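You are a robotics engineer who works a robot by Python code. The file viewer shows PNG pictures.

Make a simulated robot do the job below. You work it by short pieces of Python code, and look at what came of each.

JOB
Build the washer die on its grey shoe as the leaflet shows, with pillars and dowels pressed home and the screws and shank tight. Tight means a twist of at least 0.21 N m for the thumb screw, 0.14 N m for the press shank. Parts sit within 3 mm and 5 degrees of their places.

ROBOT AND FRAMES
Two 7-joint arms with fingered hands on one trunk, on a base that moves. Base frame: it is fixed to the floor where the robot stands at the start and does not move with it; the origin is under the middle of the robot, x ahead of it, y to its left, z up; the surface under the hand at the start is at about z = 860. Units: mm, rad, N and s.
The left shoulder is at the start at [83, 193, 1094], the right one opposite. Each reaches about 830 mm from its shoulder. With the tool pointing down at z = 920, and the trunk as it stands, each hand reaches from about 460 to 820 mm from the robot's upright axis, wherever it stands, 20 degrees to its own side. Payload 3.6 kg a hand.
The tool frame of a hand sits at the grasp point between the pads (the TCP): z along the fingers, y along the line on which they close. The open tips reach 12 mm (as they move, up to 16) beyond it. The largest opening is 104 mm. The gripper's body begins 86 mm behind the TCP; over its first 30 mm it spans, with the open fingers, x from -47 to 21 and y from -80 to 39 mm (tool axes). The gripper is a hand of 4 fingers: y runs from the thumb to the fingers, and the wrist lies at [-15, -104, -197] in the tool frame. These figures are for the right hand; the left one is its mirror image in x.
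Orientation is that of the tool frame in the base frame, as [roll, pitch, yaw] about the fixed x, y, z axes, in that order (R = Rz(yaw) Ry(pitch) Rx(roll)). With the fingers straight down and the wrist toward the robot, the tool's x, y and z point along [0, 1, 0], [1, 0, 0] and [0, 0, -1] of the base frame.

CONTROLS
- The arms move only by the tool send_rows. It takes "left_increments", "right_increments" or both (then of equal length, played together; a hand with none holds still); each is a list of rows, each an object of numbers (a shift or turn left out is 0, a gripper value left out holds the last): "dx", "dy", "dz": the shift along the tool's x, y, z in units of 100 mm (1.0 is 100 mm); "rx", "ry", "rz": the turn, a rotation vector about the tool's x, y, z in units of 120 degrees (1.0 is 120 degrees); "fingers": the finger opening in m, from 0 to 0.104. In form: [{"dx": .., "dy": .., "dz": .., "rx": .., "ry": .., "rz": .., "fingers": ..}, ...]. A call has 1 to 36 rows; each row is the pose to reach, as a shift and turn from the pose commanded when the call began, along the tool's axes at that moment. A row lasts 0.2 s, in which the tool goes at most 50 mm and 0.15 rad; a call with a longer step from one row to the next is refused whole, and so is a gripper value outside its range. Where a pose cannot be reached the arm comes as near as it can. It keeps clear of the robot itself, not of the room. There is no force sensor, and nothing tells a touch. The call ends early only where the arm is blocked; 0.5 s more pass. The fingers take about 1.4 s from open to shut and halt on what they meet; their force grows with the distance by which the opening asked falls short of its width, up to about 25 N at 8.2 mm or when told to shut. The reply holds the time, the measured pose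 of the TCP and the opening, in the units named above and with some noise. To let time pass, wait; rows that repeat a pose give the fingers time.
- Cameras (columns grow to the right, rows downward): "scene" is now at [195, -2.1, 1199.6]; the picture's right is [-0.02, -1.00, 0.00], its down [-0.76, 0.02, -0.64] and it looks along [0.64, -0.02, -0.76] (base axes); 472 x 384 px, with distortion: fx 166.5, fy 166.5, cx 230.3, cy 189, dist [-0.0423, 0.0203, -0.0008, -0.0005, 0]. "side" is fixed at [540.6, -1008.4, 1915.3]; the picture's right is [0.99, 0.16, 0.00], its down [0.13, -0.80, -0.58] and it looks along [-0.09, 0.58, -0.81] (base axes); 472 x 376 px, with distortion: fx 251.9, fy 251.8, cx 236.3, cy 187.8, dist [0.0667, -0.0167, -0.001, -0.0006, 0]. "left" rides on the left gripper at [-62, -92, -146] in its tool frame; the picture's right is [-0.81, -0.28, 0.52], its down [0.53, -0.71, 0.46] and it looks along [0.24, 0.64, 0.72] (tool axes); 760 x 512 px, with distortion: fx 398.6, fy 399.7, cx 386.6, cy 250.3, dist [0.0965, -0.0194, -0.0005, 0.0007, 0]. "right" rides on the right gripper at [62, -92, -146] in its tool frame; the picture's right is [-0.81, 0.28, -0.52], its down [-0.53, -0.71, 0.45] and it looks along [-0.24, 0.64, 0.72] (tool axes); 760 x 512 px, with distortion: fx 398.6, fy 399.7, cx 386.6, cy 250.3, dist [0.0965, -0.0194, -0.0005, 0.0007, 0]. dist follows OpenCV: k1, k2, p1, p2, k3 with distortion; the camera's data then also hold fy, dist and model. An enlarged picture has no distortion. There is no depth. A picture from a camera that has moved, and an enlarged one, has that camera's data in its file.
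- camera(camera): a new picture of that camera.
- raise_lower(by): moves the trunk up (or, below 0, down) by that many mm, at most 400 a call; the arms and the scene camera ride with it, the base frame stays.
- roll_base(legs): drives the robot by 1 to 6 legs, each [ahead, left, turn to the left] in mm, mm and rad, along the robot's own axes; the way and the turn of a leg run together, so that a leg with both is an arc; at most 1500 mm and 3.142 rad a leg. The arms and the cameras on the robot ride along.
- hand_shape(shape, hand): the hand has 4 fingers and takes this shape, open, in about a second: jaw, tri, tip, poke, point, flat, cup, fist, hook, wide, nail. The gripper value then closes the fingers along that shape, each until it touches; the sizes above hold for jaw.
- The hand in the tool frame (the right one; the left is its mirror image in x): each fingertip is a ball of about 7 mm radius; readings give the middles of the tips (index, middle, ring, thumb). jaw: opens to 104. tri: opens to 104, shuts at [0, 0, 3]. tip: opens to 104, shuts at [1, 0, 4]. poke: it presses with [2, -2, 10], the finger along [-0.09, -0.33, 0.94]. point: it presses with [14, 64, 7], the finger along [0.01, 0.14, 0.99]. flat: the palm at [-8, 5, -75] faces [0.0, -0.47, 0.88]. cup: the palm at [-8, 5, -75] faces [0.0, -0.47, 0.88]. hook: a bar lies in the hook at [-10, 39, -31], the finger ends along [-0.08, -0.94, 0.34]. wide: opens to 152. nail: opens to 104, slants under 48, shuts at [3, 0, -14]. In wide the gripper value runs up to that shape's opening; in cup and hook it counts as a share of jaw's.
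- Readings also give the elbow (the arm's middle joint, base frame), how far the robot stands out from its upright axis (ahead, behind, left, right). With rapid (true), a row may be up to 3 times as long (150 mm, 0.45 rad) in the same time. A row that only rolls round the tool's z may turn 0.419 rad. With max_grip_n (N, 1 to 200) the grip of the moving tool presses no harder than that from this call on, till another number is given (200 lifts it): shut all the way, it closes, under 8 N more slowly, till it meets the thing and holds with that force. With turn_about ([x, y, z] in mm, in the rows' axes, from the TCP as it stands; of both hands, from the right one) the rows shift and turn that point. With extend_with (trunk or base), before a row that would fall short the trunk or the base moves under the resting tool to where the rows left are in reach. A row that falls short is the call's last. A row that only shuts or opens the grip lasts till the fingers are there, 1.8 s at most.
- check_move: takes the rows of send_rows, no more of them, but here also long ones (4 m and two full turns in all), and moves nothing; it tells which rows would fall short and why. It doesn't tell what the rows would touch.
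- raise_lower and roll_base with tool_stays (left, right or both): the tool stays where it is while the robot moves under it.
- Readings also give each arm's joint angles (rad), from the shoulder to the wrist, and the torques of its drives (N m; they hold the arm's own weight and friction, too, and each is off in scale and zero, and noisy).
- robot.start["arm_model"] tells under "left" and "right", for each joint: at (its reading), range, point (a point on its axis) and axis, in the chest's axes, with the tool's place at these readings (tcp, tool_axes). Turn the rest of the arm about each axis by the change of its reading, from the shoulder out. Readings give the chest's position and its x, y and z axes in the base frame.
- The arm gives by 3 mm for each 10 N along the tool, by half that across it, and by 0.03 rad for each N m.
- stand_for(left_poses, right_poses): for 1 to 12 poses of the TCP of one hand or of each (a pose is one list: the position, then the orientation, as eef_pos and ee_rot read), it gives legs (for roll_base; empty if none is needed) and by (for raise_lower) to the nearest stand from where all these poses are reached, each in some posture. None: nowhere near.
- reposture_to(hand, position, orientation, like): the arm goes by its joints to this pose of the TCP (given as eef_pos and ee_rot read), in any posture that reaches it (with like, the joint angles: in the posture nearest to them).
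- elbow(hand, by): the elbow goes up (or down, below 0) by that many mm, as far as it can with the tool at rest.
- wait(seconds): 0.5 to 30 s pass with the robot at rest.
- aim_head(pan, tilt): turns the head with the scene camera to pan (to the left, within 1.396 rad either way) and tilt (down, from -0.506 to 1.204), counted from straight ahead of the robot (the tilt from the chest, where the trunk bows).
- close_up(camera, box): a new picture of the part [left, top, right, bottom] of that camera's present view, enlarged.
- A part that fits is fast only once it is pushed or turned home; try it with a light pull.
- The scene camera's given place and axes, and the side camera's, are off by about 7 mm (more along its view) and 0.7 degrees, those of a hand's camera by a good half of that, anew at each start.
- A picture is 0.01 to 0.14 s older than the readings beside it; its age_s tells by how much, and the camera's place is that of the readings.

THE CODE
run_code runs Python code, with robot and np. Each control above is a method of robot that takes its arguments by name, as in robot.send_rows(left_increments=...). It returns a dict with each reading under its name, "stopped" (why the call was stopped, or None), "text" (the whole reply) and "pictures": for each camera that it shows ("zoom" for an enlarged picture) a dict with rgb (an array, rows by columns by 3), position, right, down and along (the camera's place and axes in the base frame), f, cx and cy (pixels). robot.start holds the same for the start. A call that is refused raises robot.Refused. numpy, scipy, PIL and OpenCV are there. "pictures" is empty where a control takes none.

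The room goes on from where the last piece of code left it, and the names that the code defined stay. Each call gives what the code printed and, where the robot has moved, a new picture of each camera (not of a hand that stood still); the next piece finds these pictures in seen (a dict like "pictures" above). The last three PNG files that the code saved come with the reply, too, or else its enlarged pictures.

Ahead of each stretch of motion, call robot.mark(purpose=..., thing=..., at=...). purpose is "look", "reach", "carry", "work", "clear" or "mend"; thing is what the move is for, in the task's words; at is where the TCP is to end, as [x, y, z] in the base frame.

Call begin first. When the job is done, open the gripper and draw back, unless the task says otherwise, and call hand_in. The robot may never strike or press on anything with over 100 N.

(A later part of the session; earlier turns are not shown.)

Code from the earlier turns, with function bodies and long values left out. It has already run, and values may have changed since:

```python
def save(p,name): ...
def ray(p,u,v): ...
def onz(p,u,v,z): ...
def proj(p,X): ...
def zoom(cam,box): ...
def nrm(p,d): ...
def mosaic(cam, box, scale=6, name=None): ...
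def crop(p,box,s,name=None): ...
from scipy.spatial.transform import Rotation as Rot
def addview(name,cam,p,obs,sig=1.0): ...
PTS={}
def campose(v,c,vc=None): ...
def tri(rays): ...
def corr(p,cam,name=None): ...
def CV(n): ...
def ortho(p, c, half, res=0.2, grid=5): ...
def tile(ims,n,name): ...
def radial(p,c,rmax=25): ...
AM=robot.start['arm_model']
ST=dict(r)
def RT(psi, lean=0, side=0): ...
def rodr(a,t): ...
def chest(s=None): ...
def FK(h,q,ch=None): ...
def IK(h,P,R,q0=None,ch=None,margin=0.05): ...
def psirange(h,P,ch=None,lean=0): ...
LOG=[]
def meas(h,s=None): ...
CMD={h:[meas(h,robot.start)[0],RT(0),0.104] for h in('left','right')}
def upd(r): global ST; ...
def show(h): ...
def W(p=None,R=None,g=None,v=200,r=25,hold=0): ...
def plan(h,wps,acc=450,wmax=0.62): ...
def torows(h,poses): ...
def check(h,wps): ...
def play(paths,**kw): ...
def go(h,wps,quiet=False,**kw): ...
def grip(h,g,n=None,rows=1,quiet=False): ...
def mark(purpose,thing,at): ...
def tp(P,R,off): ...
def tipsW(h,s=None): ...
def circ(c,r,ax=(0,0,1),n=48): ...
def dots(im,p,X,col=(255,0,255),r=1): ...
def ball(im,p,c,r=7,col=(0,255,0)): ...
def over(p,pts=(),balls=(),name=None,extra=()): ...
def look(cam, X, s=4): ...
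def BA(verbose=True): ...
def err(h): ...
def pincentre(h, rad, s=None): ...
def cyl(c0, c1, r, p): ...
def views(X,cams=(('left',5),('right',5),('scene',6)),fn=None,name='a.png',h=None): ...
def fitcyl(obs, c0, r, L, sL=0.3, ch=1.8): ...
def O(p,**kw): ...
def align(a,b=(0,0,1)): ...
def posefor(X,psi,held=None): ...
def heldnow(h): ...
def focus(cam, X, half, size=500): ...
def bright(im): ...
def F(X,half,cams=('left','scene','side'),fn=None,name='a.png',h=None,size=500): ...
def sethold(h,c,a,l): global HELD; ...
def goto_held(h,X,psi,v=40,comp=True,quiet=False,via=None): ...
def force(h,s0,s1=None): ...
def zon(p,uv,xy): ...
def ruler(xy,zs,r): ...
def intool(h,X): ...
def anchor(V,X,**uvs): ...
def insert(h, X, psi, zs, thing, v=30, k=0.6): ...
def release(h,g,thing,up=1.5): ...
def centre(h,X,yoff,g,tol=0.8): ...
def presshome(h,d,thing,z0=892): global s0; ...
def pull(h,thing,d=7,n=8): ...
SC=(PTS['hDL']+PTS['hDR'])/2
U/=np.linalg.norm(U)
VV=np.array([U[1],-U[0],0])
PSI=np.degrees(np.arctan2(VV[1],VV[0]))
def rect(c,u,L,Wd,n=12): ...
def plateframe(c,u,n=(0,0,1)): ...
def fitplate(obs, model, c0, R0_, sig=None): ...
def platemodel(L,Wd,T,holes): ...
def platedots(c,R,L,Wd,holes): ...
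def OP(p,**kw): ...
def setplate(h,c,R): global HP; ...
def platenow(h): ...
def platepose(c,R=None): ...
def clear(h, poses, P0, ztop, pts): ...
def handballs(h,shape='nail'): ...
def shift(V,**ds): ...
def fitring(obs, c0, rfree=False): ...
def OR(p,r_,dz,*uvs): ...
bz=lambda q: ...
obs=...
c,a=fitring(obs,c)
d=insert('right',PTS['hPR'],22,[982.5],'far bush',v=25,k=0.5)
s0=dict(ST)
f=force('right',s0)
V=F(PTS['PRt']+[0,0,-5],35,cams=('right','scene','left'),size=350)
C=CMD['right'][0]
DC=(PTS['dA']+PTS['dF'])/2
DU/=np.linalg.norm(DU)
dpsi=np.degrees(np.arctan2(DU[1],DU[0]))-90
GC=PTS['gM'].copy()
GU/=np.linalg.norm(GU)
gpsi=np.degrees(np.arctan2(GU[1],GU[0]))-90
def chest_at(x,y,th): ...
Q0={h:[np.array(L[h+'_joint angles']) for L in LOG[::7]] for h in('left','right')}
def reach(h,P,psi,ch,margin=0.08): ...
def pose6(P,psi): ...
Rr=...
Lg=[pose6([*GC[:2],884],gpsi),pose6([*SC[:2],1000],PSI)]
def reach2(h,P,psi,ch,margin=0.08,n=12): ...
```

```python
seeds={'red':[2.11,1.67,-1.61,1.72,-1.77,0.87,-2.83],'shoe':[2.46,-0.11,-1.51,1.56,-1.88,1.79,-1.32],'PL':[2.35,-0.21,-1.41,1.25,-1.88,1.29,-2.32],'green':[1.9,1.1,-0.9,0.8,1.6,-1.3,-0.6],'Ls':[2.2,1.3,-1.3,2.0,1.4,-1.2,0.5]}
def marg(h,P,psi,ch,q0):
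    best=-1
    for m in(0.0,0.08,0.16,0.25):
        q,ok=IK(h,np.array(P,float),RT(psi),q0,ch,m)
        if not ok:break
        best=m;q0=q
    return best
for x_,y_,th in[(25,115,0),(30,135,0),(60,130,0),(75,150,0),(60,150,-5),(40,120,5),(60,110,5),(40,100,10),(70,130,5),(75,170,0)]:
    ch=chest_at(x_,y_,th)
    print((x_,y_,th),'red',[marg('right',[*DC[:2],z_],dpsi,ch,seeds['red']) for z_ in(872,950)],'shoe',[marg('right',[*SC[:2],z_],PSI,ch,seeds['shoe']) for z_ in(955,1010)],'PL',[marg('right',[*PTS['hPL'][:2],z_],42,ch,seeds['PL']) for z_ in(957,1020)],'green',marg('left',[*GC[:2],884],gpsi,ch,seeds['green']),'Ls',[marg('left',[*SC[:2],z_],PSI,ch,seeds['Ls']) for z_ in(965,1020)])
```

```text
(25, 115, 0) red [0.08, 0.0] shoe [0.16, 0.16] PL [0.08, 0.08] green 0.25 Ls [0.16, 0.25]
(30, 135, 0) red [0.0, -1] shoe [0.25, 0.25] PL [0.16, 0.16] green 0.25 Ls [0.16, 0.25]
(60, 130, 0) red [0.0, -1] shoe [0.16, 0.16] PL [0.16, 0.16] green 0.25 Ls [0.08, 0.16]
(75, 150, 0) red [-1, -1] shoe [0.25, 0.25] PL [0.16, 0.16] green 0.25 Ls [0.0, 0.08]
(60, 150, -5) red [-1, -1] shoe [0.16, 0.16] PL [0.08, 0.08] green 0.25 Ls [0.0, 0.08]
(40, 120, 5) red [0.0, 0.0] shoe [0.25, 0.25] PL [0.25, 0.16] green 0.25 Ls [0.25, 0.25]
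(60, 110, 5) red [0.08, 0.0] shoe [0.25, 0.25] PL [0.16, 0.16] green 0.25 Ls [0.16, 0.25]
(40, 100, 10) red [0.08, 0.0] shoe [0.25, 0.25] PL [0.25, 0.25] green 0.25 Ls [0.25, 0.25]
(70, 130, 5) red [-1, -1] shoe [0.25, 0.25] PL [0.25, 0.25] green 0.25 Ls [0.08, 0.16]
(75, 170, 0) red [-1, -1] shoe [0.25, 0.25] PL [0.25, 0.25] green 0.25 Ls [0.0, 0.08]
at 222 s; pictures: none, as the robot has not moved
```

```python
for x_,y_,th in[(0,0,20),(0,0,28),(10,40,15),(10,40,22),(15,70,12),(15,70,18),(0,70,15),(20,90,12)]:
    ch=chest_at(x_,y_,th)
    print((x_,y_,th),'red',[marg('right',[*DC[:2],z_],dpsi,ch,seeds['red']) for z_ in(872,930)],'shoe',[marg('right',[*SC[:2],z_],PSI,ch,seeds['shoe']) for z_ in(955,1010)],'PL',[marg('right',[*PTS['hPL'][:2],z_],42,ch,seeds['PL']) for z_ in(957,1020)],'green',marg('left',[*GC[:2],884],gpsi,ch,seeds['green']),'Ls',[marg('left',[*SC[:2],z_],PSI,ch,seeds['Ls']) for z_ in(965,1020)],'Lrack',marg('left',[*PTS['shank'][:2],915],-35,ch,[1.96,0.08,-1.24,1.28,0.98,-1.25,0.53]))
C=CMD['right'][0]
for ps_ in(-90,-60,20,45):
    print(ps_,end=' ');Pg=np.array([*PTS['bush1'][:2],880])
    check('right',[W(C+[0,0,75],r=25),W([420,-150,1025],RT(10 if ps_>0 else -20),r=80),W(Pg+[20,20,100],RT(ps_),r=40),W(Pg)])
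```

```text
(0, 0, 20) red [0.25, 0.25] shoe [0.25, 0.25] PL [0.16, 0.08] green -1 Ls [0.25, 0.25] Lrack -1
(0, 0, 28) red [0.16, 0.16] shoe [0.25, 0.25] PL [0.25, 0.25] green -1 Ls [0.25, 0.25] Lrack -1
(10, 40, 15) red [0.25, 0.25] shoe [0.25, 0.25] PL [0.16, 0.16] green -1 Ls [0.25, 0.25] Lrack -1
(10, 40, 22) red [0.25, 0.16] shoe [0.25, 0.25] PL [0.25, 0.25] green -1 Ls [0.25, 0.25] Lrack -1
(15, 70, 12) red [0.25, 0.16] shoe [0.25, 0.25] PL [0.16, 0.16] green -1 Ls [0.25, 0.25] Lrack -1
(15, 70, 18) red [0.16, 0.08] shoe [0.25, 0.25] PL [0.25, 0.25] green -1 Ls [0.25, 0.25] Lrack -1
(0, 70, 15) red [0.16, 0.08] shoe [0.25, 0.25] PL [0.25, 0.25] green -1 Ls [0.25, 0.25] Lrack -1
(20, 90, 12) red [0.08, 0.08] shoe [0.25, 0.25] PL [0.25, 0.25] green -1 Ls [0.25, 0.25] Lrack -1
-90 25 rows: right hand would fall short: row 15, 16, 17, 18, 19, 20, 21, 22, 23, 24, 25 (row 15: joint 4, 6 at its end (1 is at the shoulder); short by 21.0 mm and 0.087 rad; the last pose is in reach with the trunk moved by 100.0 mm; with extend_with the robot looks for a place from which the rows are in reach)
right fingertips at the last pose, as now bent (base frame): [[272.0, -471.0, 876.0], [254.0, -471.0, 876.0], [238.0, -436.0, 936.0], [263.0, -414.0, 877.0]]
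-60 23 rows: right hand would fall short: row 14, 15, 16, 17, 18, 19, 20, 21, 22, 23 (row 14: joint 4 at its end (1 is at the shoulder); short by 27.0 mm and 0.052 rad; the last pose is in reach with the trunk moved by 100.0 mm; with extend_with the robot looks for a place from which the rows are in reach)
right fingertips at the last pose, as now bent (base frame): [[285.0, -462.0, 876.0], [270.0, -471.0, 876.0], [238.0, -449.0, 936.0], [249.0, -418.0, 877.0]]
20 23 rows: right hand would fall short: row 18, 19, 20, 21, 22, 23 (row 18: joint 1, 7 at its end (1 is at the shoulder); short by 12.0 mm and 0.017 rad; another posture of the arm reaches the last pose; with extend_with the robot looks for a place from which the rows are in reach)
right fingertips at the last pose, as now bent (base frame): [[287.0, -425.0, 876.0], [293.0, -441.0, 876.0], [265.0, -468.0, 936.0], [236.0, -453.0, 877.0]]
45 23 rows: right hand would fall short: row 17, 18, 19, 20, 21, 22, 23 (row 17: joint 1, 7 at its end (1 is at the shoulder); short by 36.0 mm and 0.07 rad; another posture of the arm reaches the last pose; with extend_with the robot looks for a place from which the rows are in reach)
right fingertips at the last pose, as now bent (base frame): [[277.0, -416.0, 876.0], [290.0, -429.0, 876.0], [276.0, -465.0, 936.0], [243.0, -463.0, 877.0]]
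at 222 s; pictures: scene, side
```

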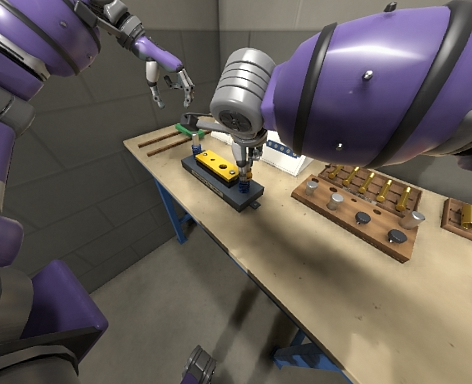

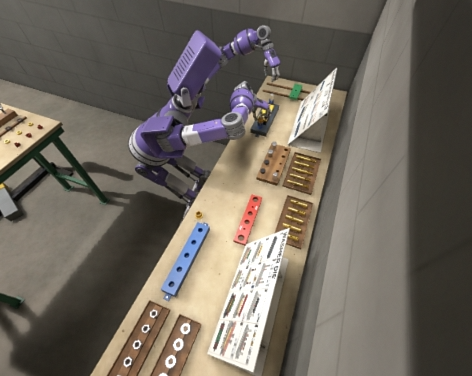

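```python
C=CMD['right'][0]
mark('clear','far bush',C+[0,0,85])
go('right',[W(C+[0,0,85],RT(15),0.05,v=160)])
V=F(PTS['PRt']+[0,0,-40],50,cams=('left','side'),size=350)
def roll(legs,**kw):
    b0=np.array(ST['robot x, y, heading']);r=upd(robot.roll_base(legs=legs,**kw));b1=np.array(r['robot x, y, heading'])
    Rz=Rot.from_euler('z',b1[2]-b0[2]).as_matrix()
    if 'tool_stays' not in kw:
        for h in CMD: CMD[h][0]=Rz@(CMD[h][0]-[*b0[:2],0])+[*b1[:2],0];CMD[h][1]=Rz@CMD[h][1]
    print(r['stopped'],r['robot x, y, heading'],r['chest position']);return r
mark('reach','near bush',[*PTS['bush1'][:2],880])
roll([[50,95,0.175]]);show('left');show('right')
C=CMD['right'][0]
for ps_ in(-90,-70,-50):
    print(ps_,end=' ');Pg=np.array([*PTS['bush1'][:2],880])
    check('right',[W([470,-100,1035],RT(-20),r=90),W(Pg+[25,10,90],RT(ps_),r=40),W(Pg)])
```

```text
right t 223.1 pos [ 483.7  197.2 1042.7] err [-1.   2.7 -0.7] roterr(deg) [0.15, -0.11, 0.02] w 49.0 stopped None
  tips [[8.4, 32.8, 3.4], [-9.1, 31.9, 4.0], [-25.1, -6.8, -55.4], [0.5, -32.5, 3.1]] q [2.539, -0.099, -1.506, 1.47, -1.813, 1.475, -1.798] tq [15.69, 4.08, 6.61, -1.94, -0.72, -0.16, 0.18]
None [39.4, 99.6, 0.175] [106.3, 110.6, 1103.5]
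left t 224.9 pos [ 460.4  619.6 1065.5] err [-1.4 -1.4  0.5] roterr(deg) [-0.24, -0.15, 0.09] w 48.7 stopped None
  tips [[-8.4, 31.8, 3.5], [9.3, 32.4, 4.0], [24.9, -6.3, -54.7], [0.0, -33.4, 3.1]] q [2.382, 1.3, -1.292, 1.278, 1.939, -1.595, -0.698] tq [9.92, -3.83, 5.86, 0.48, 0.48, 0.49, -0.1]
right t 224.9 pos [ 484.3  376.9 1043. ] err [-0.5  1.1 -0.4] roterr(deg) [0.22, -0.06, 0.19] w 49.0 stopped None
  tips [[8.4, 32.8, 3.4], [-9.1, 31.9, 4.0], [-25.1, -6.8, -55.4], [0.5, -32.5, 3.1]] q [2.539, -0.099, -1.506, 1.471, -1.815, 1.475, -1.796] tq [14.86, 3.09, 6.82, -2.44, -0.66, -0.21, 0.14]
-90 26 rows: right hand would fall short: row 14, 15, 16, 17, 18, 19, 20, 21, 22, 23, 24, 25, 26 (row 14: joint 4 at its end (1 is at the shoulder); short by 37.0 mm and 0.105 rad; another posture of the arm reaches the last pose; with extend_with the robot looks for a place from which the rows are in reach)
right fingertips at the last pose, as now bent (base frame): [[273.0, -474.0, 873.0], [255.0, -474.0, 873.0], [239.0, -435.0, 932.0], [264.0, -410.0, 874.0]]
-70 26 rows: right hand would fall short: row 14, 15, 16, 17, 18, 19, 20, 21, 22, 23, 24, 25, 26 (row 14: joint 4 at its end (1 is at the shoulder); short by 38.0 mm and 0.087 rad; another posture of the arm reaches the last pose; with extend_with the robot looks for a place from which the rows are in reach)
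right fingertips at the last pose, as now bent (base frame): [[284.0, -469.0, 873.0], [267.0, -475.0, 873.0], [238.0, -444.0, 932.0], [253.0, -412.0, 874.0]]
-50 26 rows: right hand would fall short: row 14, 15, 16, 17, 18, 19, 20, 21, 22, 23, 24, 25, 26 (row 14: joint 4 at its end (1 is at the shoulder); short by 38.0 mm and 0.052 rad; another posture of the arm reaches the last pose; with extend_with the robot looks for a place from which the rows are in reach)
right fingertips at the last pose, as now bent (base frame): [[292.0, -461.0, 873.0], [278.0, -472.0, 873.0], [240.0, -453.0, 932.0], [243.0, -418.0, 874.0]]
at 225 s; pictures: scene, right, left, side, a.png
```

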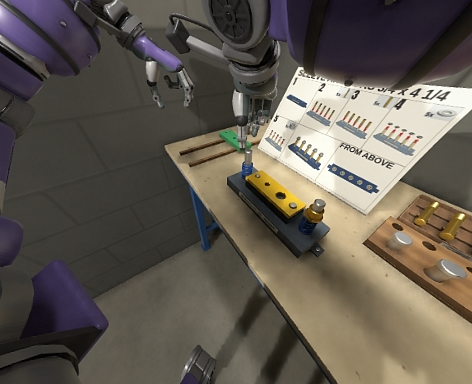

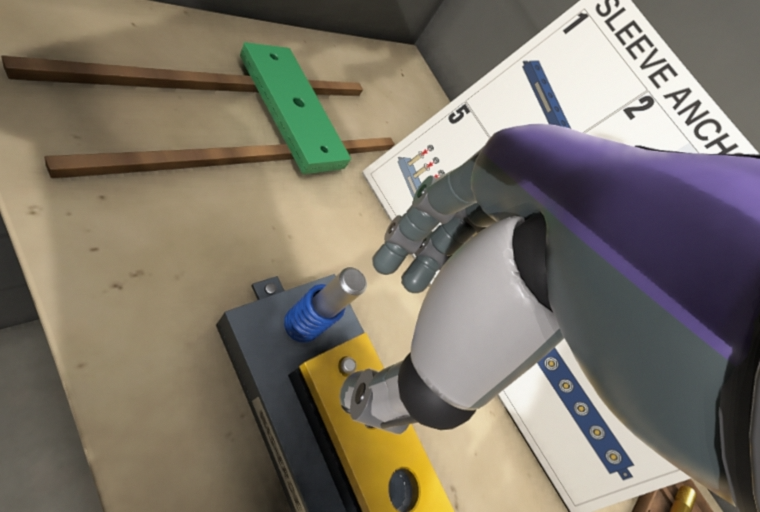

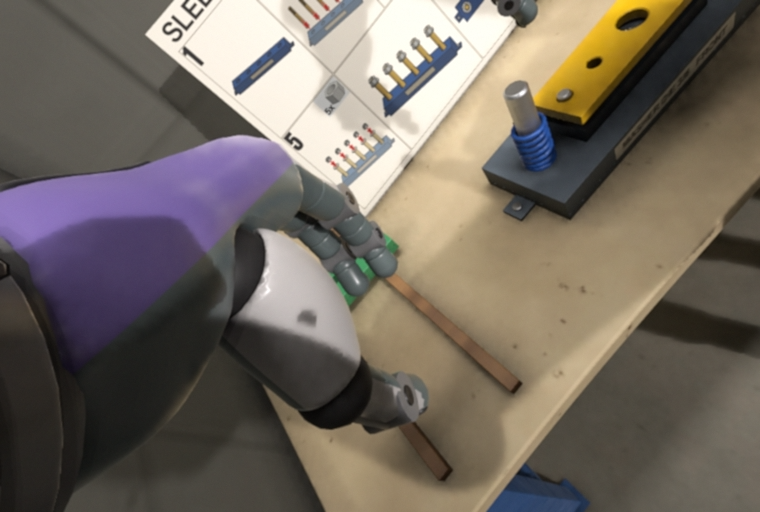

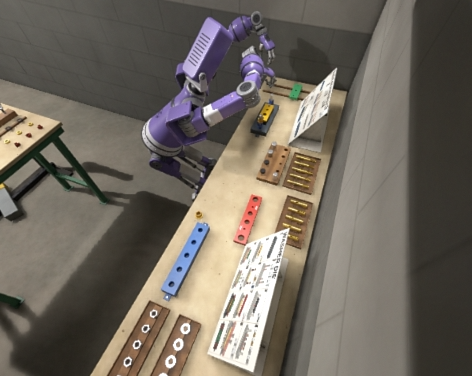

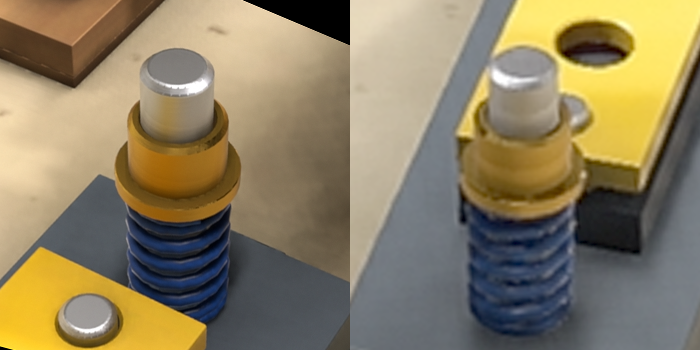

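```python
for ps_ in(-95,-75,-55):
    print(ps_,end=' ');Pg=np.array([*PTS['bush1'][:2],880])
    check('right',[W([575,60,1030],RT(0),r=120),W([520,-290,1010],RT(-35),r=120),W(Pg+[25,-5,90],RT(ps_),r=40),W(Pg)])
ims=[]
for cam in('scene','right','left','side'):
    q=focus(cam,PTS['hPL']+[0,-20,45],70,380);ims.append(over(q,extra=[circ(PTS['PLt'],8.3,n=20),circ(PTS['DLt'],4.3,n=12),[PTS['sFL'],PTS['sBL']]]))
tile(ims,4,'a.png')
```

```text
-95 30 rows: every row is in reach
right fingertips at the last pose, as now bent (base frame): [[270.0, -475.0, 873.0], [252.0, -473.0, 873.0], [240.0, -433.0, 932.0], [267.0, -410.0, 874.0]]
-75 29 rows: right hand would fall short: row 28, 29 (row 28: joint 2 at its end (1 is at the shoulder); short by 27.0 mm and 0.0 rad; another posture of the arm reaches the last pose; with extend_with the robot looks for a place from which the rows are in reach)
right fingertips at the last pose, as now bent (base frame): [[281.0, -471.0, 873.0], [264.0, -475.0, 873.0], [238.0, -442.0, 932.0], [256.0, -411.0, 874.0]]
-55 29 rows: right hand would fall short: row 27, 28, 29 (row 27: joint 1, 2 at its end (1 is at the shoulder); short by 17.0 mm and 0.0 rad; another posture of the arm reaches the last pose; with extend_with the robot looks for a place from which the rows are in reach)
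right fingertips at the last pose, as now bent (base frame): [[290.0, -463.0, 873.0], [275.0, -473.0, 873.0], [239.0, -451.0, 932.0], [246.0, -416.0, 874.0]]
at 225 s; pictures: scene, side, a.png
```

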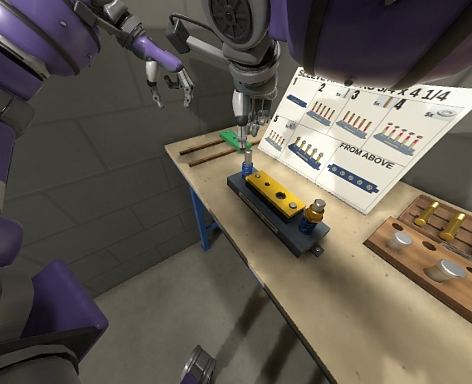

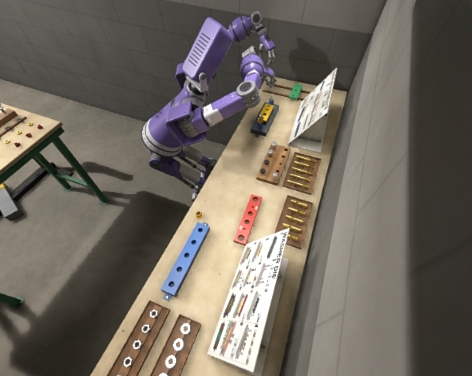

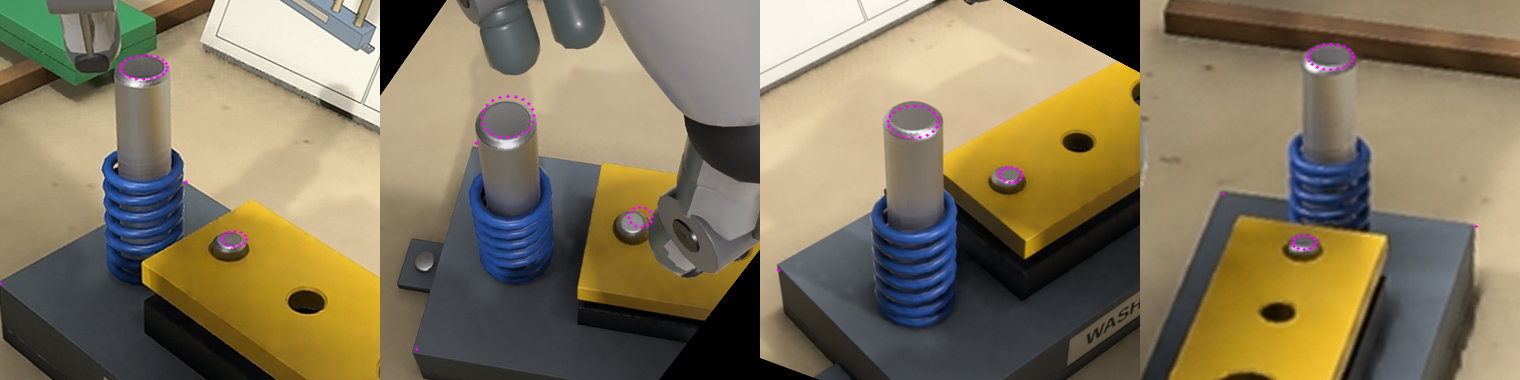

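```python
c4,cD2=CV('S4'),CV('D2')
for n_,a_,b_ in(('front-left',(501,580),(45,520)),('back-left',(417,531),(116,548))):
    X=tri([ray(c4,*a_),ray(cD2,*b_)]);d=X-PTS['bush1'];print(n_,X,'u,v from bush',round(d@U,1),round(d@VV,1))
X=onz(c4,442,601,868);d=X-PTS['bush1'];print('tab',X,d@U,d@VV)
for ps_ in(-110,-125,-140):
    print(ps_,end=' ');Pg=np.array([*PTS['bush1'][:2],880])
    check('right',[W([575,60,1030],RT(0),r=120),W([520,-290,1010],RT(-45),r=120),W(Pg+[25,-5,90],RT(ps_),r=40),W(Pg)])
```

```text
front-left [ 273.8 -493.8  893.3] u,v from bush -47.5 21.1
back-left [ 331.6 -508.8  893.6] u,v from bush -49.9 80.8
tab [ 304.8 -489.6  868. ] -36.82038408709484 50.54778138784319
-110 31 rows: every row is in reach
right fingertips at the last pose, as now bent (base frame): [[262.0, -475.0, 873.0], [245.0, -469.0, 873.0], [243.0, -427.0, 932.0], [275.0, -412.0, 874.0]]
-125 33 rows: every row is in reach
right fingertips at the last pose, as now bent (base frame): [[253.0, -473.0, 873.0], [238.0, -463.0, 873.0], [247.0, -422.0, 932.0], [282.0, -416.0, 874.0]]
-140 35 rows: every row is in reach
right fingertips at the last pose, as now bent (base frame): [[245.0, -469.0, 873.0], [234.0, -456.0, 873.0], [253.0, -419.0, 932.0], [288.0, -421.0, 874.0]]
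at 225 s; pictures: scene, side
```

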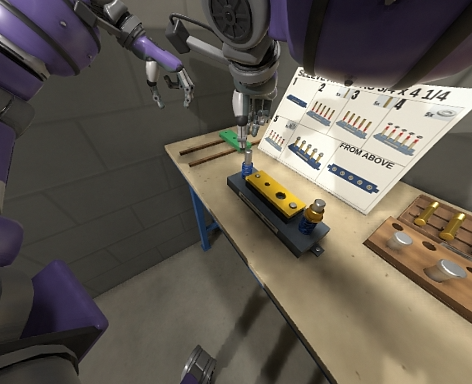

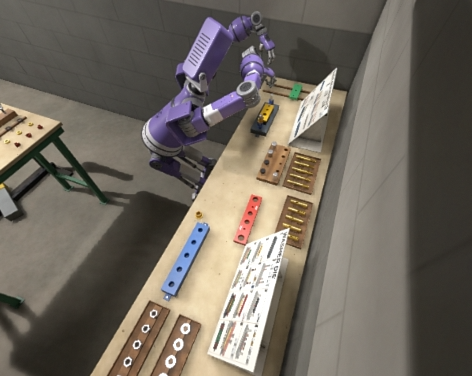

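```python
Rg=RT(-115);Pg=tp([*PTS['bush1'][:2],880],Rg,[0,-0.8,0])
wps=[W([575,60,1030],RT(0),r=120),W([520,-290,1010],RT(-50),r=120),W(Pg+[15,0,90],Rg,0.046,r=35),W(Pg+[0,0,27],v=120)]
mark('reach','near bush',Pg)
go('right',wps)
q2=focus('right',PTS['bush1'],50,450);q3=focus('side',PTS['bush1'],50,450)
bz=lambda q:[circ(PTS['bush1'],13.9,n=32),circ([*PTS['bush1'][:2],861.3],18,n=32)]
tile([over(q2,balls=tipsW('right')[[0,1,3]],extra=bz(q2)),over(q3,extra=bz(q3))],2,'a.png');print(intool('right',PTS['bush1']))
```

```text
right t 231.6 pos [ 264.7 -440.2  904.3] err [ 1.1  1.9 -2.7] roterr(deg) [0.32, -0.21, 0.36] w 48.0 stopped None
  tips [[8.6, 30.8, 4.6], [-9.8, 30.6, 4.1], [-25.1, -6.8, -55.4], [0.5, -32.5, 3.1]] q [1.712, 2.388, -1.398, 2.314, -1.965, 1.62, -0.958] tq [-3.48, 5.57, 6.21, -0.95, -0.53, 0.2, 0.09]
[-0.2  3.1 20.7]
at 232 s; pictures: scene, right, side, a.png
```

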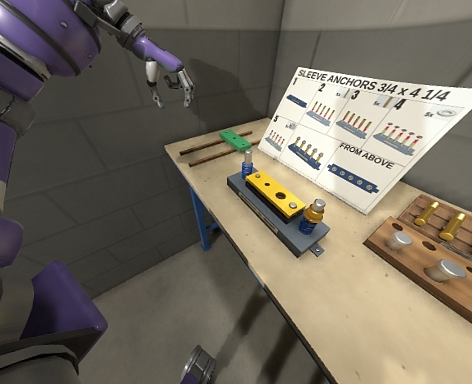

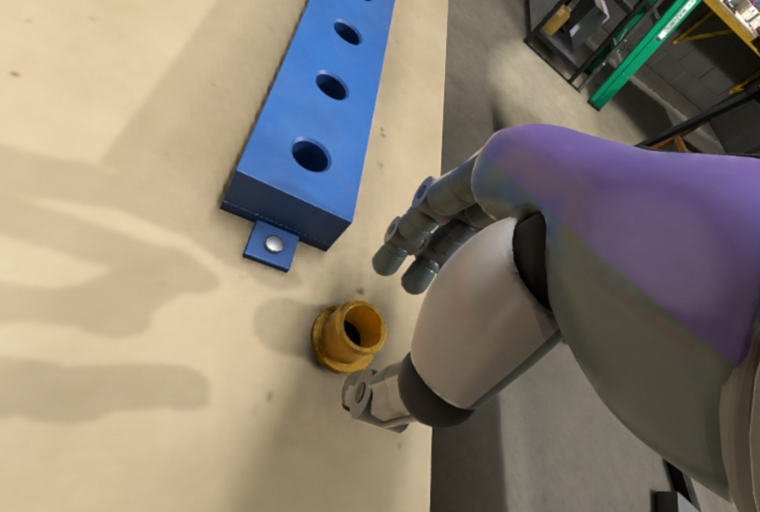

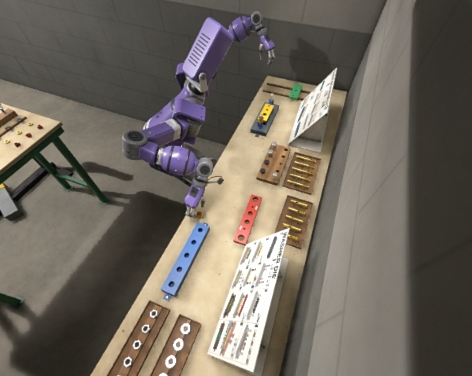

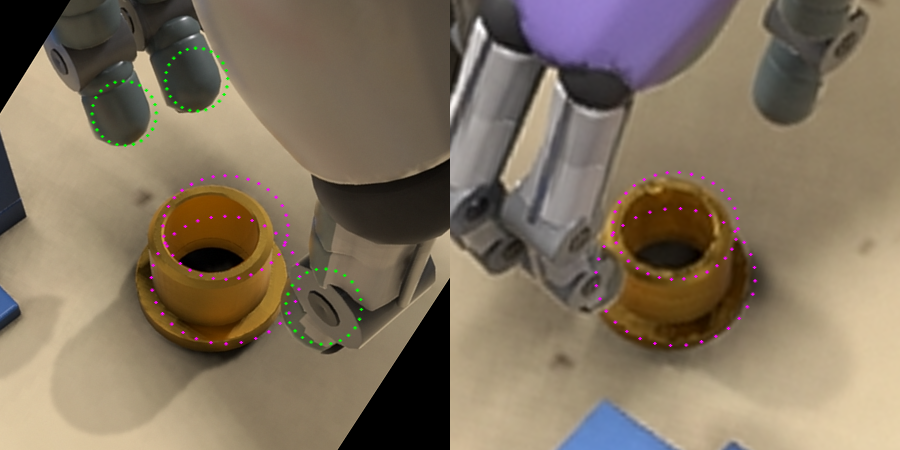

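```python
Xb=onz(q2,213,231,882.7);it=intool('right',Xb);print(Xb,it)
C=CMD['right'][0];R=CMD['right'][1];Pm=meas('right')[0]
go('right',[W(C+R@[it[0],it[1]-0.3,0]*[1,1,0]+[0,0,880.3-Pm[2]],g=0.044,v=60)]);print(intool('right',Xb))
grip('right',0.0,n=7);pc=pincentre('right',13.9);print(pc)
P,R=meas('right')
HELD=dict(b=np.array([pc[0]/2,pc[1],P[2]-861.2-1.5]),a=np.array([0,0,1.]),L=21.5)
Pp,Rp=posefor(PTS['PLt']+[0,0,4],42);C=CMD['right'][0]
wps=[W(C+[0,0,15],v=60,r=5),W(C+[12,0,100],r=40),W([520,-290,1010],RT(-50),r=120),W([585,60,1035],RT(5),r=120),W(Pp+[0,0,28],Rp,r=24),W(Pp,v=50)]
t=check('right',wps+[W(Pp-[0,0,50])]);print(clear('right',plan('right',wps),PTS['hPR'],981,[(0,0,10,20)]))
if 'every row is in reach' in t and pc[2]>17:
    mark('carry','near bush',Pp-[0,0,48])
    go('right',wps);c,a,b=heldnow('right');print(pincentre('right',13.9))
    V=F(PTS['PLt']+[0,0,8],35,cams=('right','scene','left'),fn=lambda q:[circ(c,13.9,a,32),circ(b,18,a,32),circ(PTS['PLt']-[0,0,25],10,n=16)])
```

```text
[ 265.6 -444.5  882.7] [ 2.6  3.7 21.6]
right t 232.6 pos [ 264.9 -445.1  878.6] err [ 0.3  1.2 -4.4] roterr(deg) [0.32, -0.21, 0.36] w 45.1 stopped None
  tips [[9.2, 28.5, 4.3], [-8.6, 29.3, 3.8], [-25.1, -6.8, -55.4], [-0.2, -29.9, 3.5]] q [1.702, 2.354, -1.482, 2.292, -2.021, 1.56, -0.92] tq [-3.65, 5.93, 5.87, -0.72, -0.69, 0.21, 0.2]
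[ 0.4 -0.9 -4.1]
right t 234.1 pos [ 264.7 -445.   878.9] err [ 0.1  1.3 -4.1] roterr(deg) [0.27, -0.31, 0.36] w 22.3 stopped None
  tips [[8.8, 16.1, 4.5], [-8.0, 18.2, 3.9], [-24.7, -6.4, -56.5], [0.2, -20.0, 3.1]] q [1.702, 2.356, -1.48, 2.293, -2.021, 1.56, -0.92] tq [-3.12, 5.07, 5.79, -0.92, -0.66, 0.31, 0.19]
[-1.8 -0.4 19.7]
37 rows: every row is in reach
right fingertips at the last pose, as now bent (base frame): [[535.0, 424.0, 947.0], [548.0, 413.0, 947.0], [541.0, 383.0, 1007.0], [515.0, 393.0, 948.0]]
(60.8, 25, 0)
right t 241.5 pos [ 530.3  409.1 1001.3] err [-0.6  3.6  0.1] roterr(deg) [0.34, -0.12, 0.12] w 19.8 stopped None
  tips [[8.8, 16.1, 4.5], [-9.3, 17.1, 3.8], [-24.7, -3.8, -66.7], [-1.1, -18.3, 2.8]] q [2.388, -0.117, -1.511, 1.281, -1.855, 1.244, -2.222] tq [16.93, 3.09, 6.89, -1.43, -0.61, -0.57, 0.17]
[-1.1  0.3 18.6]
at 241 s; pictures: scene, right, side, a.png
```

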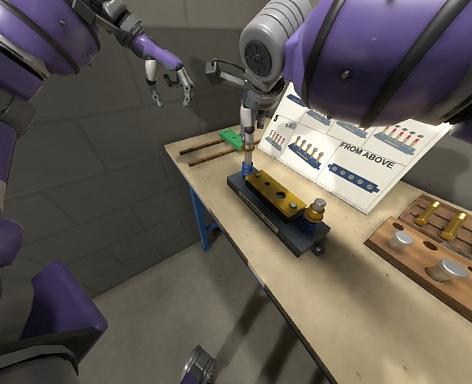

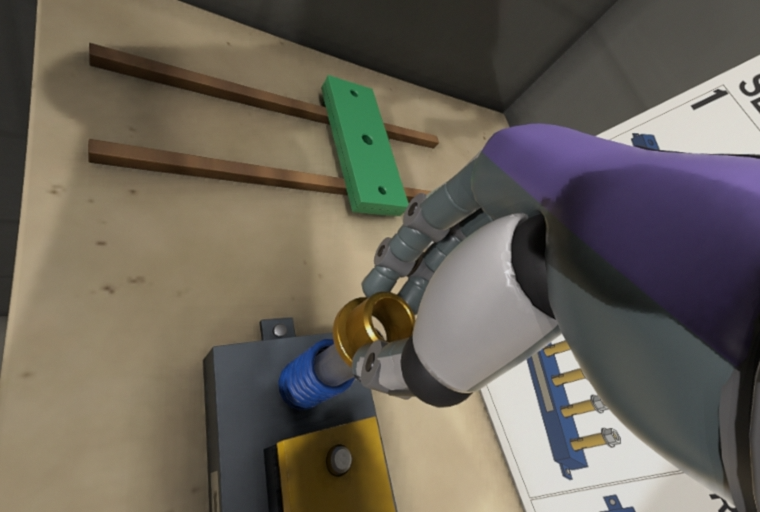

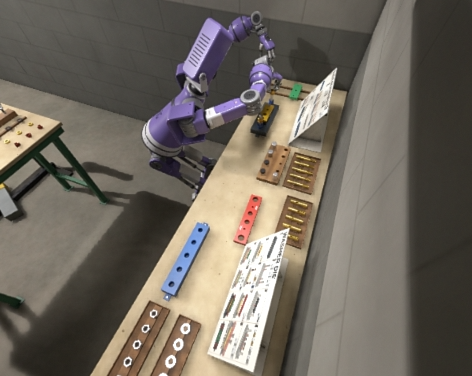

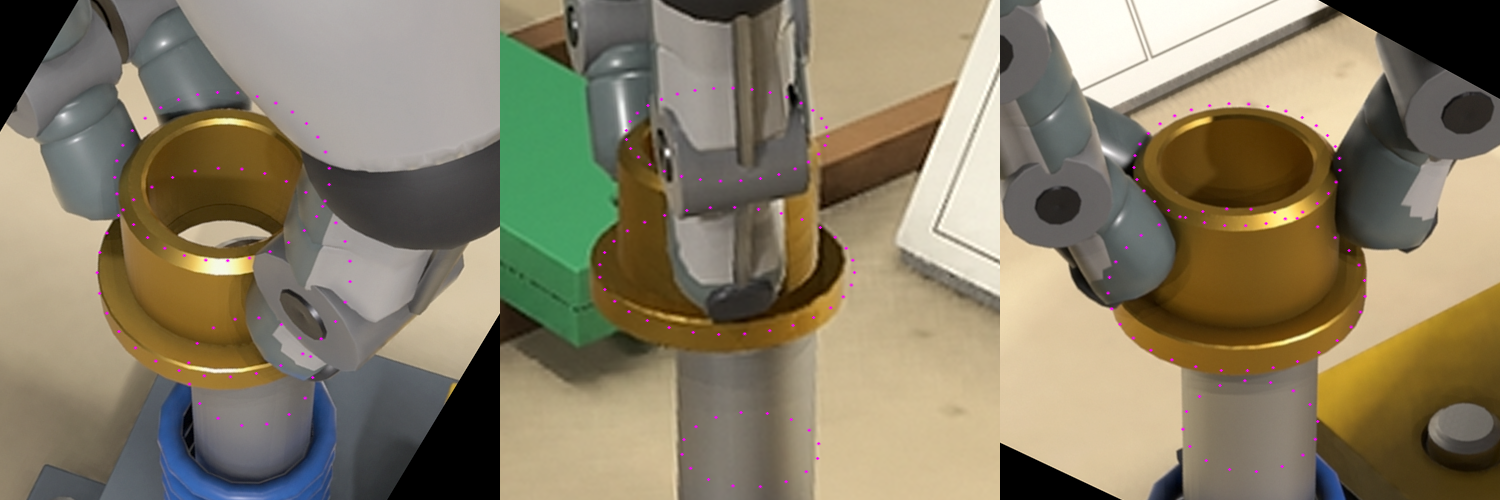

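```python
shift(V,right=(0,5),scene=(-4,0),left=(0,0))
obs=OR(V['left'],10.7,0,(157,162),(313,160),(235,115),(235,208))+OR(V['left'],18,17.7,(366,285))+OR(V['left'],18,21.3,(242,373))+OR(V['right'],10.7,0,(146,185),(222,124),(222,247))+OR(V['right'],18,17.7,(97,268))+OR(V['right'],18,21.3,(222,388))+OR(V['scene'],18,17.7,(91,270),(346,268))+OR(V['scene'],18,21.3,(219,351))
c,a=fitring(obs,c);sethold('right',c,a,21.5);print(c+21.5*a-PTS['PLt'])
def resync(h):
    P,R=meas(h);CMD[h][0]=P.copy();CMD[h][1]=R.copy()
resync('right')
Pp,Rp=posefor(PTS['PLt']+[0,0,2],42)
go('right',[W(Pp,Rp,v=15)]);c,a,b=heldnow('right');print(b-PTS['PLt'])
V=F(PTS['PLt']+[0,0,3],30,cams=('right','scene','left'),size=400)
```

```text
top [ 530.8  407.2 1005.2] tilt [-1.4  3.4] res [ 0.5 -0.5  1.4 -0.4 -0.  -0.   0.1 -0.3 -0.2 -0.4  0.2  1.  -0.3  1.1]
held [-0.5 -0.6 17.6] [3.3 0.9]
[-1.   4.   2.7]
right t 243.1 pos [ 528.8  403.8 1000.9] err [-2.  -2.4  0.4] roterr(deg) [-0.21, 0.09, 0.09] w 19.9 stopped None
  tips [[8.8, 16.1, 4.5], [-9.3, 17.1, 3.8], [-24.7, -3.8, -66.7], [0.1, -19.6, 3.3]] q [2.407, -0.141, -1.529, 1.257, -1.847, 1.286, -2.25] tq [17.63, 2.48, 6.87, -1.29, -0.57, -0.4, 0.11]
[-2.1 -2.4  2.4]
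at 243 s; pictures: scene, right, side, a.png
```

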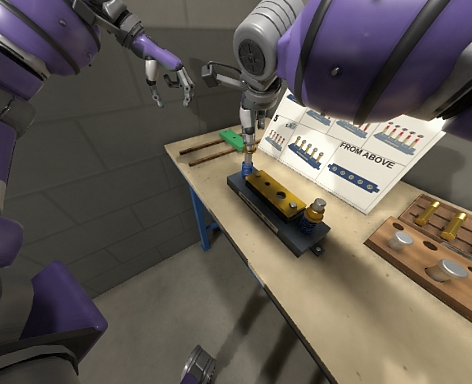

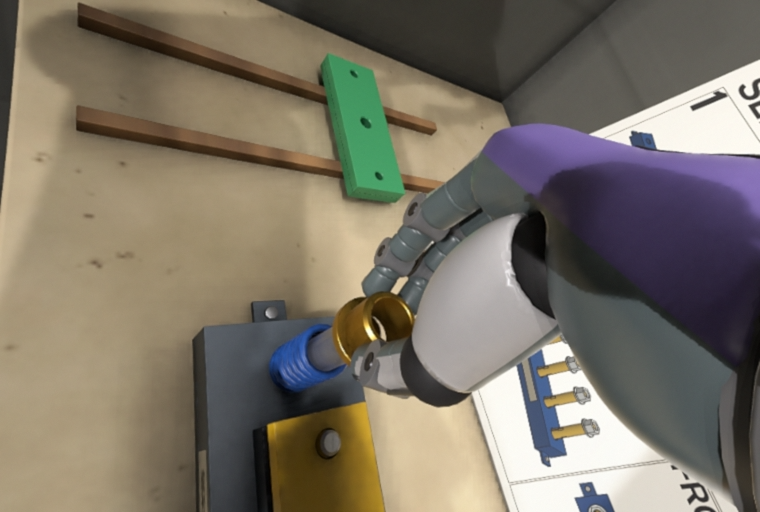

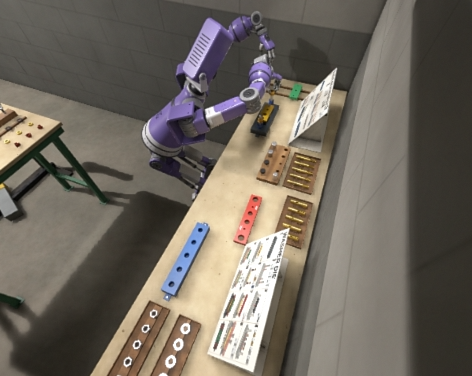

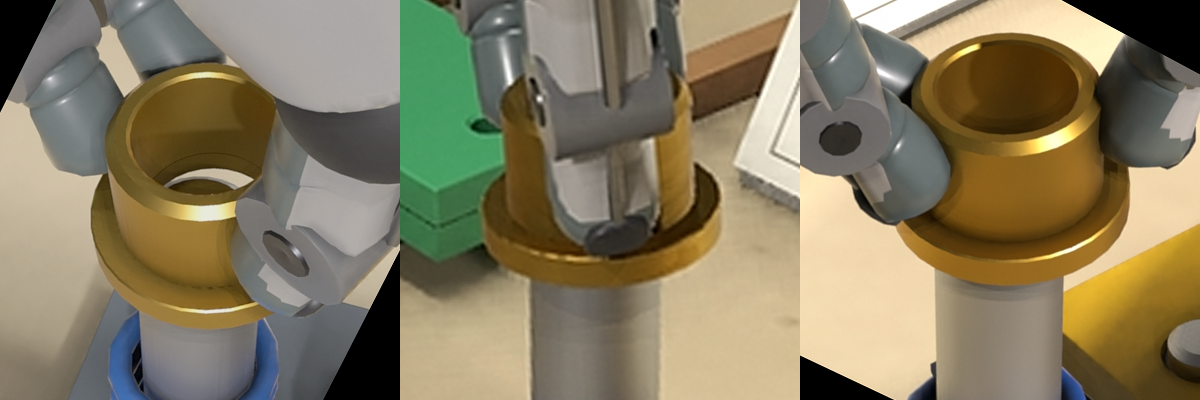

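```python
c,a,b=heldnow('right');b2=PTS['PLt']+[-1.7,-1.6,2.4];a2=np.array([-0.022,-0.035,-1]);a2/=np.linalg.norm(a2)
sethold('right',b2-21.5*a2,a2,21.5)
Pp,Rp=posefor(PTS['PLt']+[0,0,1.2],42);e=err('right')*[1,1,0]
go('right',[W(Pp-0.7*e,Rp,v=15)],quiet=True);d=heldnow('right')[2]-PTS['PLt'];print(d)
if np.linalg.norm(d[:2])<1.6:
    C=CMD['right'][0]-0.6*d*[1,1,0];s0=dict(ST)
    go('right',[W(C+[0,0,-2],v=12,r=1),W(C+[0,0,-14],v=22)]);f=force('right',s0);print(f)
V=F(PTS['PLt']+[0,0,-5],35,cams=('right','scene','left'),size=350)
```

```text
held [-0.1  0.3 17.5] [ 2.7 -1.2]
[-0.   0.1  0.7]
right t 245.3 pos [530.1 405.3 984.7] err [-1.5 -1.1 -1. ] roterr(deg) [-0.27, 0.19, -0.09] w 19.7 stopped None
  tips [[8.8, 16.1, 4.5], [-9.3, 17.1, 3.8], [-24.7, -3.8, -66.7], [0.1, -19.6, 3.3]] q [2.381, -0.115, -1.555, 1.321, -1.904, 1.243, -2.189] tq [17.24, 2.97, 6.96, -1.11, -0.75, -0.42, 0.16]
[-1.2 -2.3  1.7]
at 245 s; pictures: scene, right, side, a.png
```

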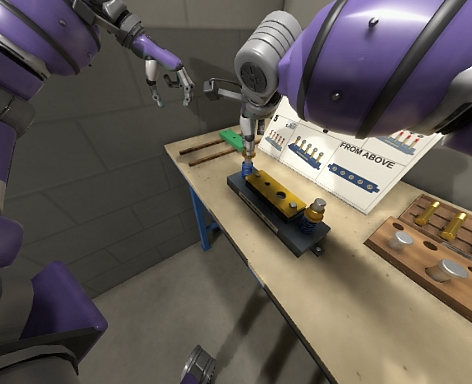

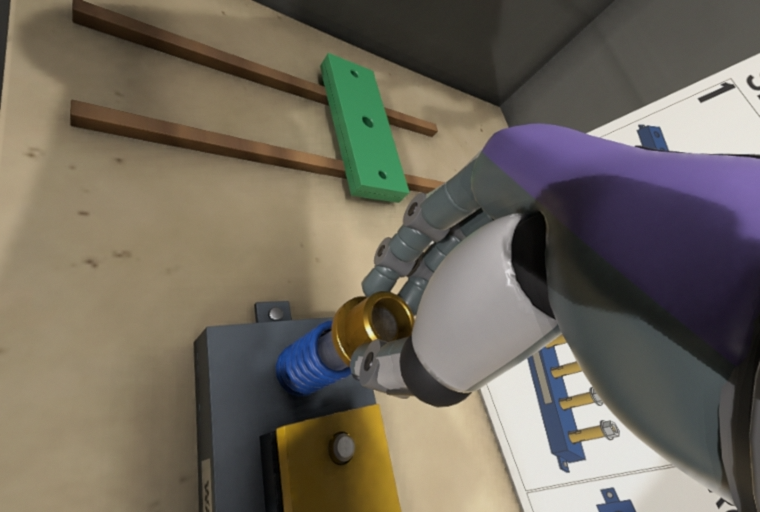

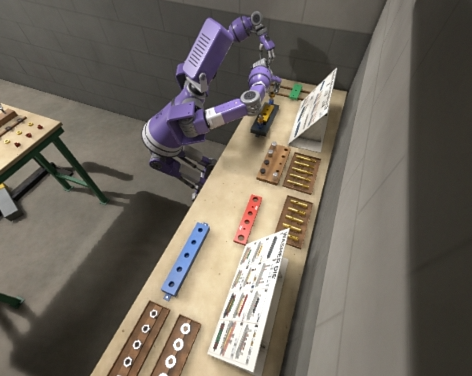

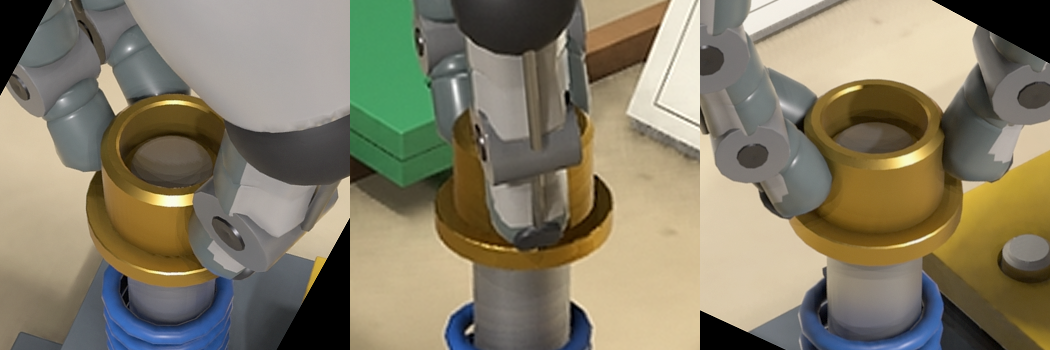

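```python
C=CMD['right'][0]
go('right',[W(C+[0,0,-28.5],v=45)]);print(force('right',s0))
Pm=release('right',0.042,'near bush',up=1);CMD['right'][1]=CMD['right'][1]
DH=dict(A=(108.4,15),B=(62,4.5),C=(24,12),D=(-24,12),E=(-62,4.5),F=(-108.4,15));DM=platemodel(262,55,16.5,DH)
Rg=RT(dpsi);Pg=np.array([*DC[:2],873.])
wps=[W(Pm+[0,0,75],v=160,r=25),W([560,60,1030],RT(10),0.08,r=120),W([535,-250,990],RT(-10),r=100),W(Pg+[0,5,75],Rg,r=35),W(Pg+[0,0,30],v=120)]
t=check('right',wps+[W(Pg)])
mark('reach','red punch holder plate',Pg)
if 'every row is in reach' in t:
    go('right',wps)
    c,Rd=plateframe(DC,DU)
    V=F(DC,140,cams=('right','side'),size=650,fn=lambda q:platedots(c,Rd,262,55,DH),h='right')
    ims=[bright(focus(cam,X_+[0,0,-35],45,300)['rgb']) for X_ in(PTS['PLt'],PTS['PRt']) for cam in('scene','side')];tile(ims,4,'b.png')
```

```text
right t 246.4 pos [530.4 404.5 958.5] err [-1.2 -1.9  1.3] roterr(deg) [-0.15, 0.06, -0.03] w 19.9 stopped None
  tips [[8.8, 16.1, 4.5], [-9.3, 17.1, 3.8], [-24.7, -3.8, -66.7], [0.1, -19.6, 3.3]] q [2.34, -0.11, -1.592, 1.346, -1.95, 1.211, -2.152] tq [15.51, 2.22, 5.74, -1.2, -0.25, -0.06, 0.05]
[-1.1 -1.6 -2.1]
28 rows: every row is in reach
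right fingertips at the last pose, as now bent (base frame): [[528.0, -425.0, 872.0], [525.0, -443.0, 872.0], [487.0, -452.0, 932.0], [470.0, -424.0, 873.0]]
right t 253.8 pos [ 499.  -428.   902.7] err [-0.5 -2.1 -0.3] roterr(deg) [0.06, 0.02, 0.26] w 81.2 stopped None
  tips [[8.6, 46.4, 4.0], [-8.6, 47.4, 4.2], [-25.3, -6.6, -55.2], [0.1, -47.8, 3.6]] q [2.443, 2.012, -1.716, 1.796, -1.765, 1.084, -2.983] tq [0.86, -4.19, 7.49, 0.89, -0.18, -0.76, 0.17]
at 254 s; pictures: scene, right, side, a.png, b.png
```

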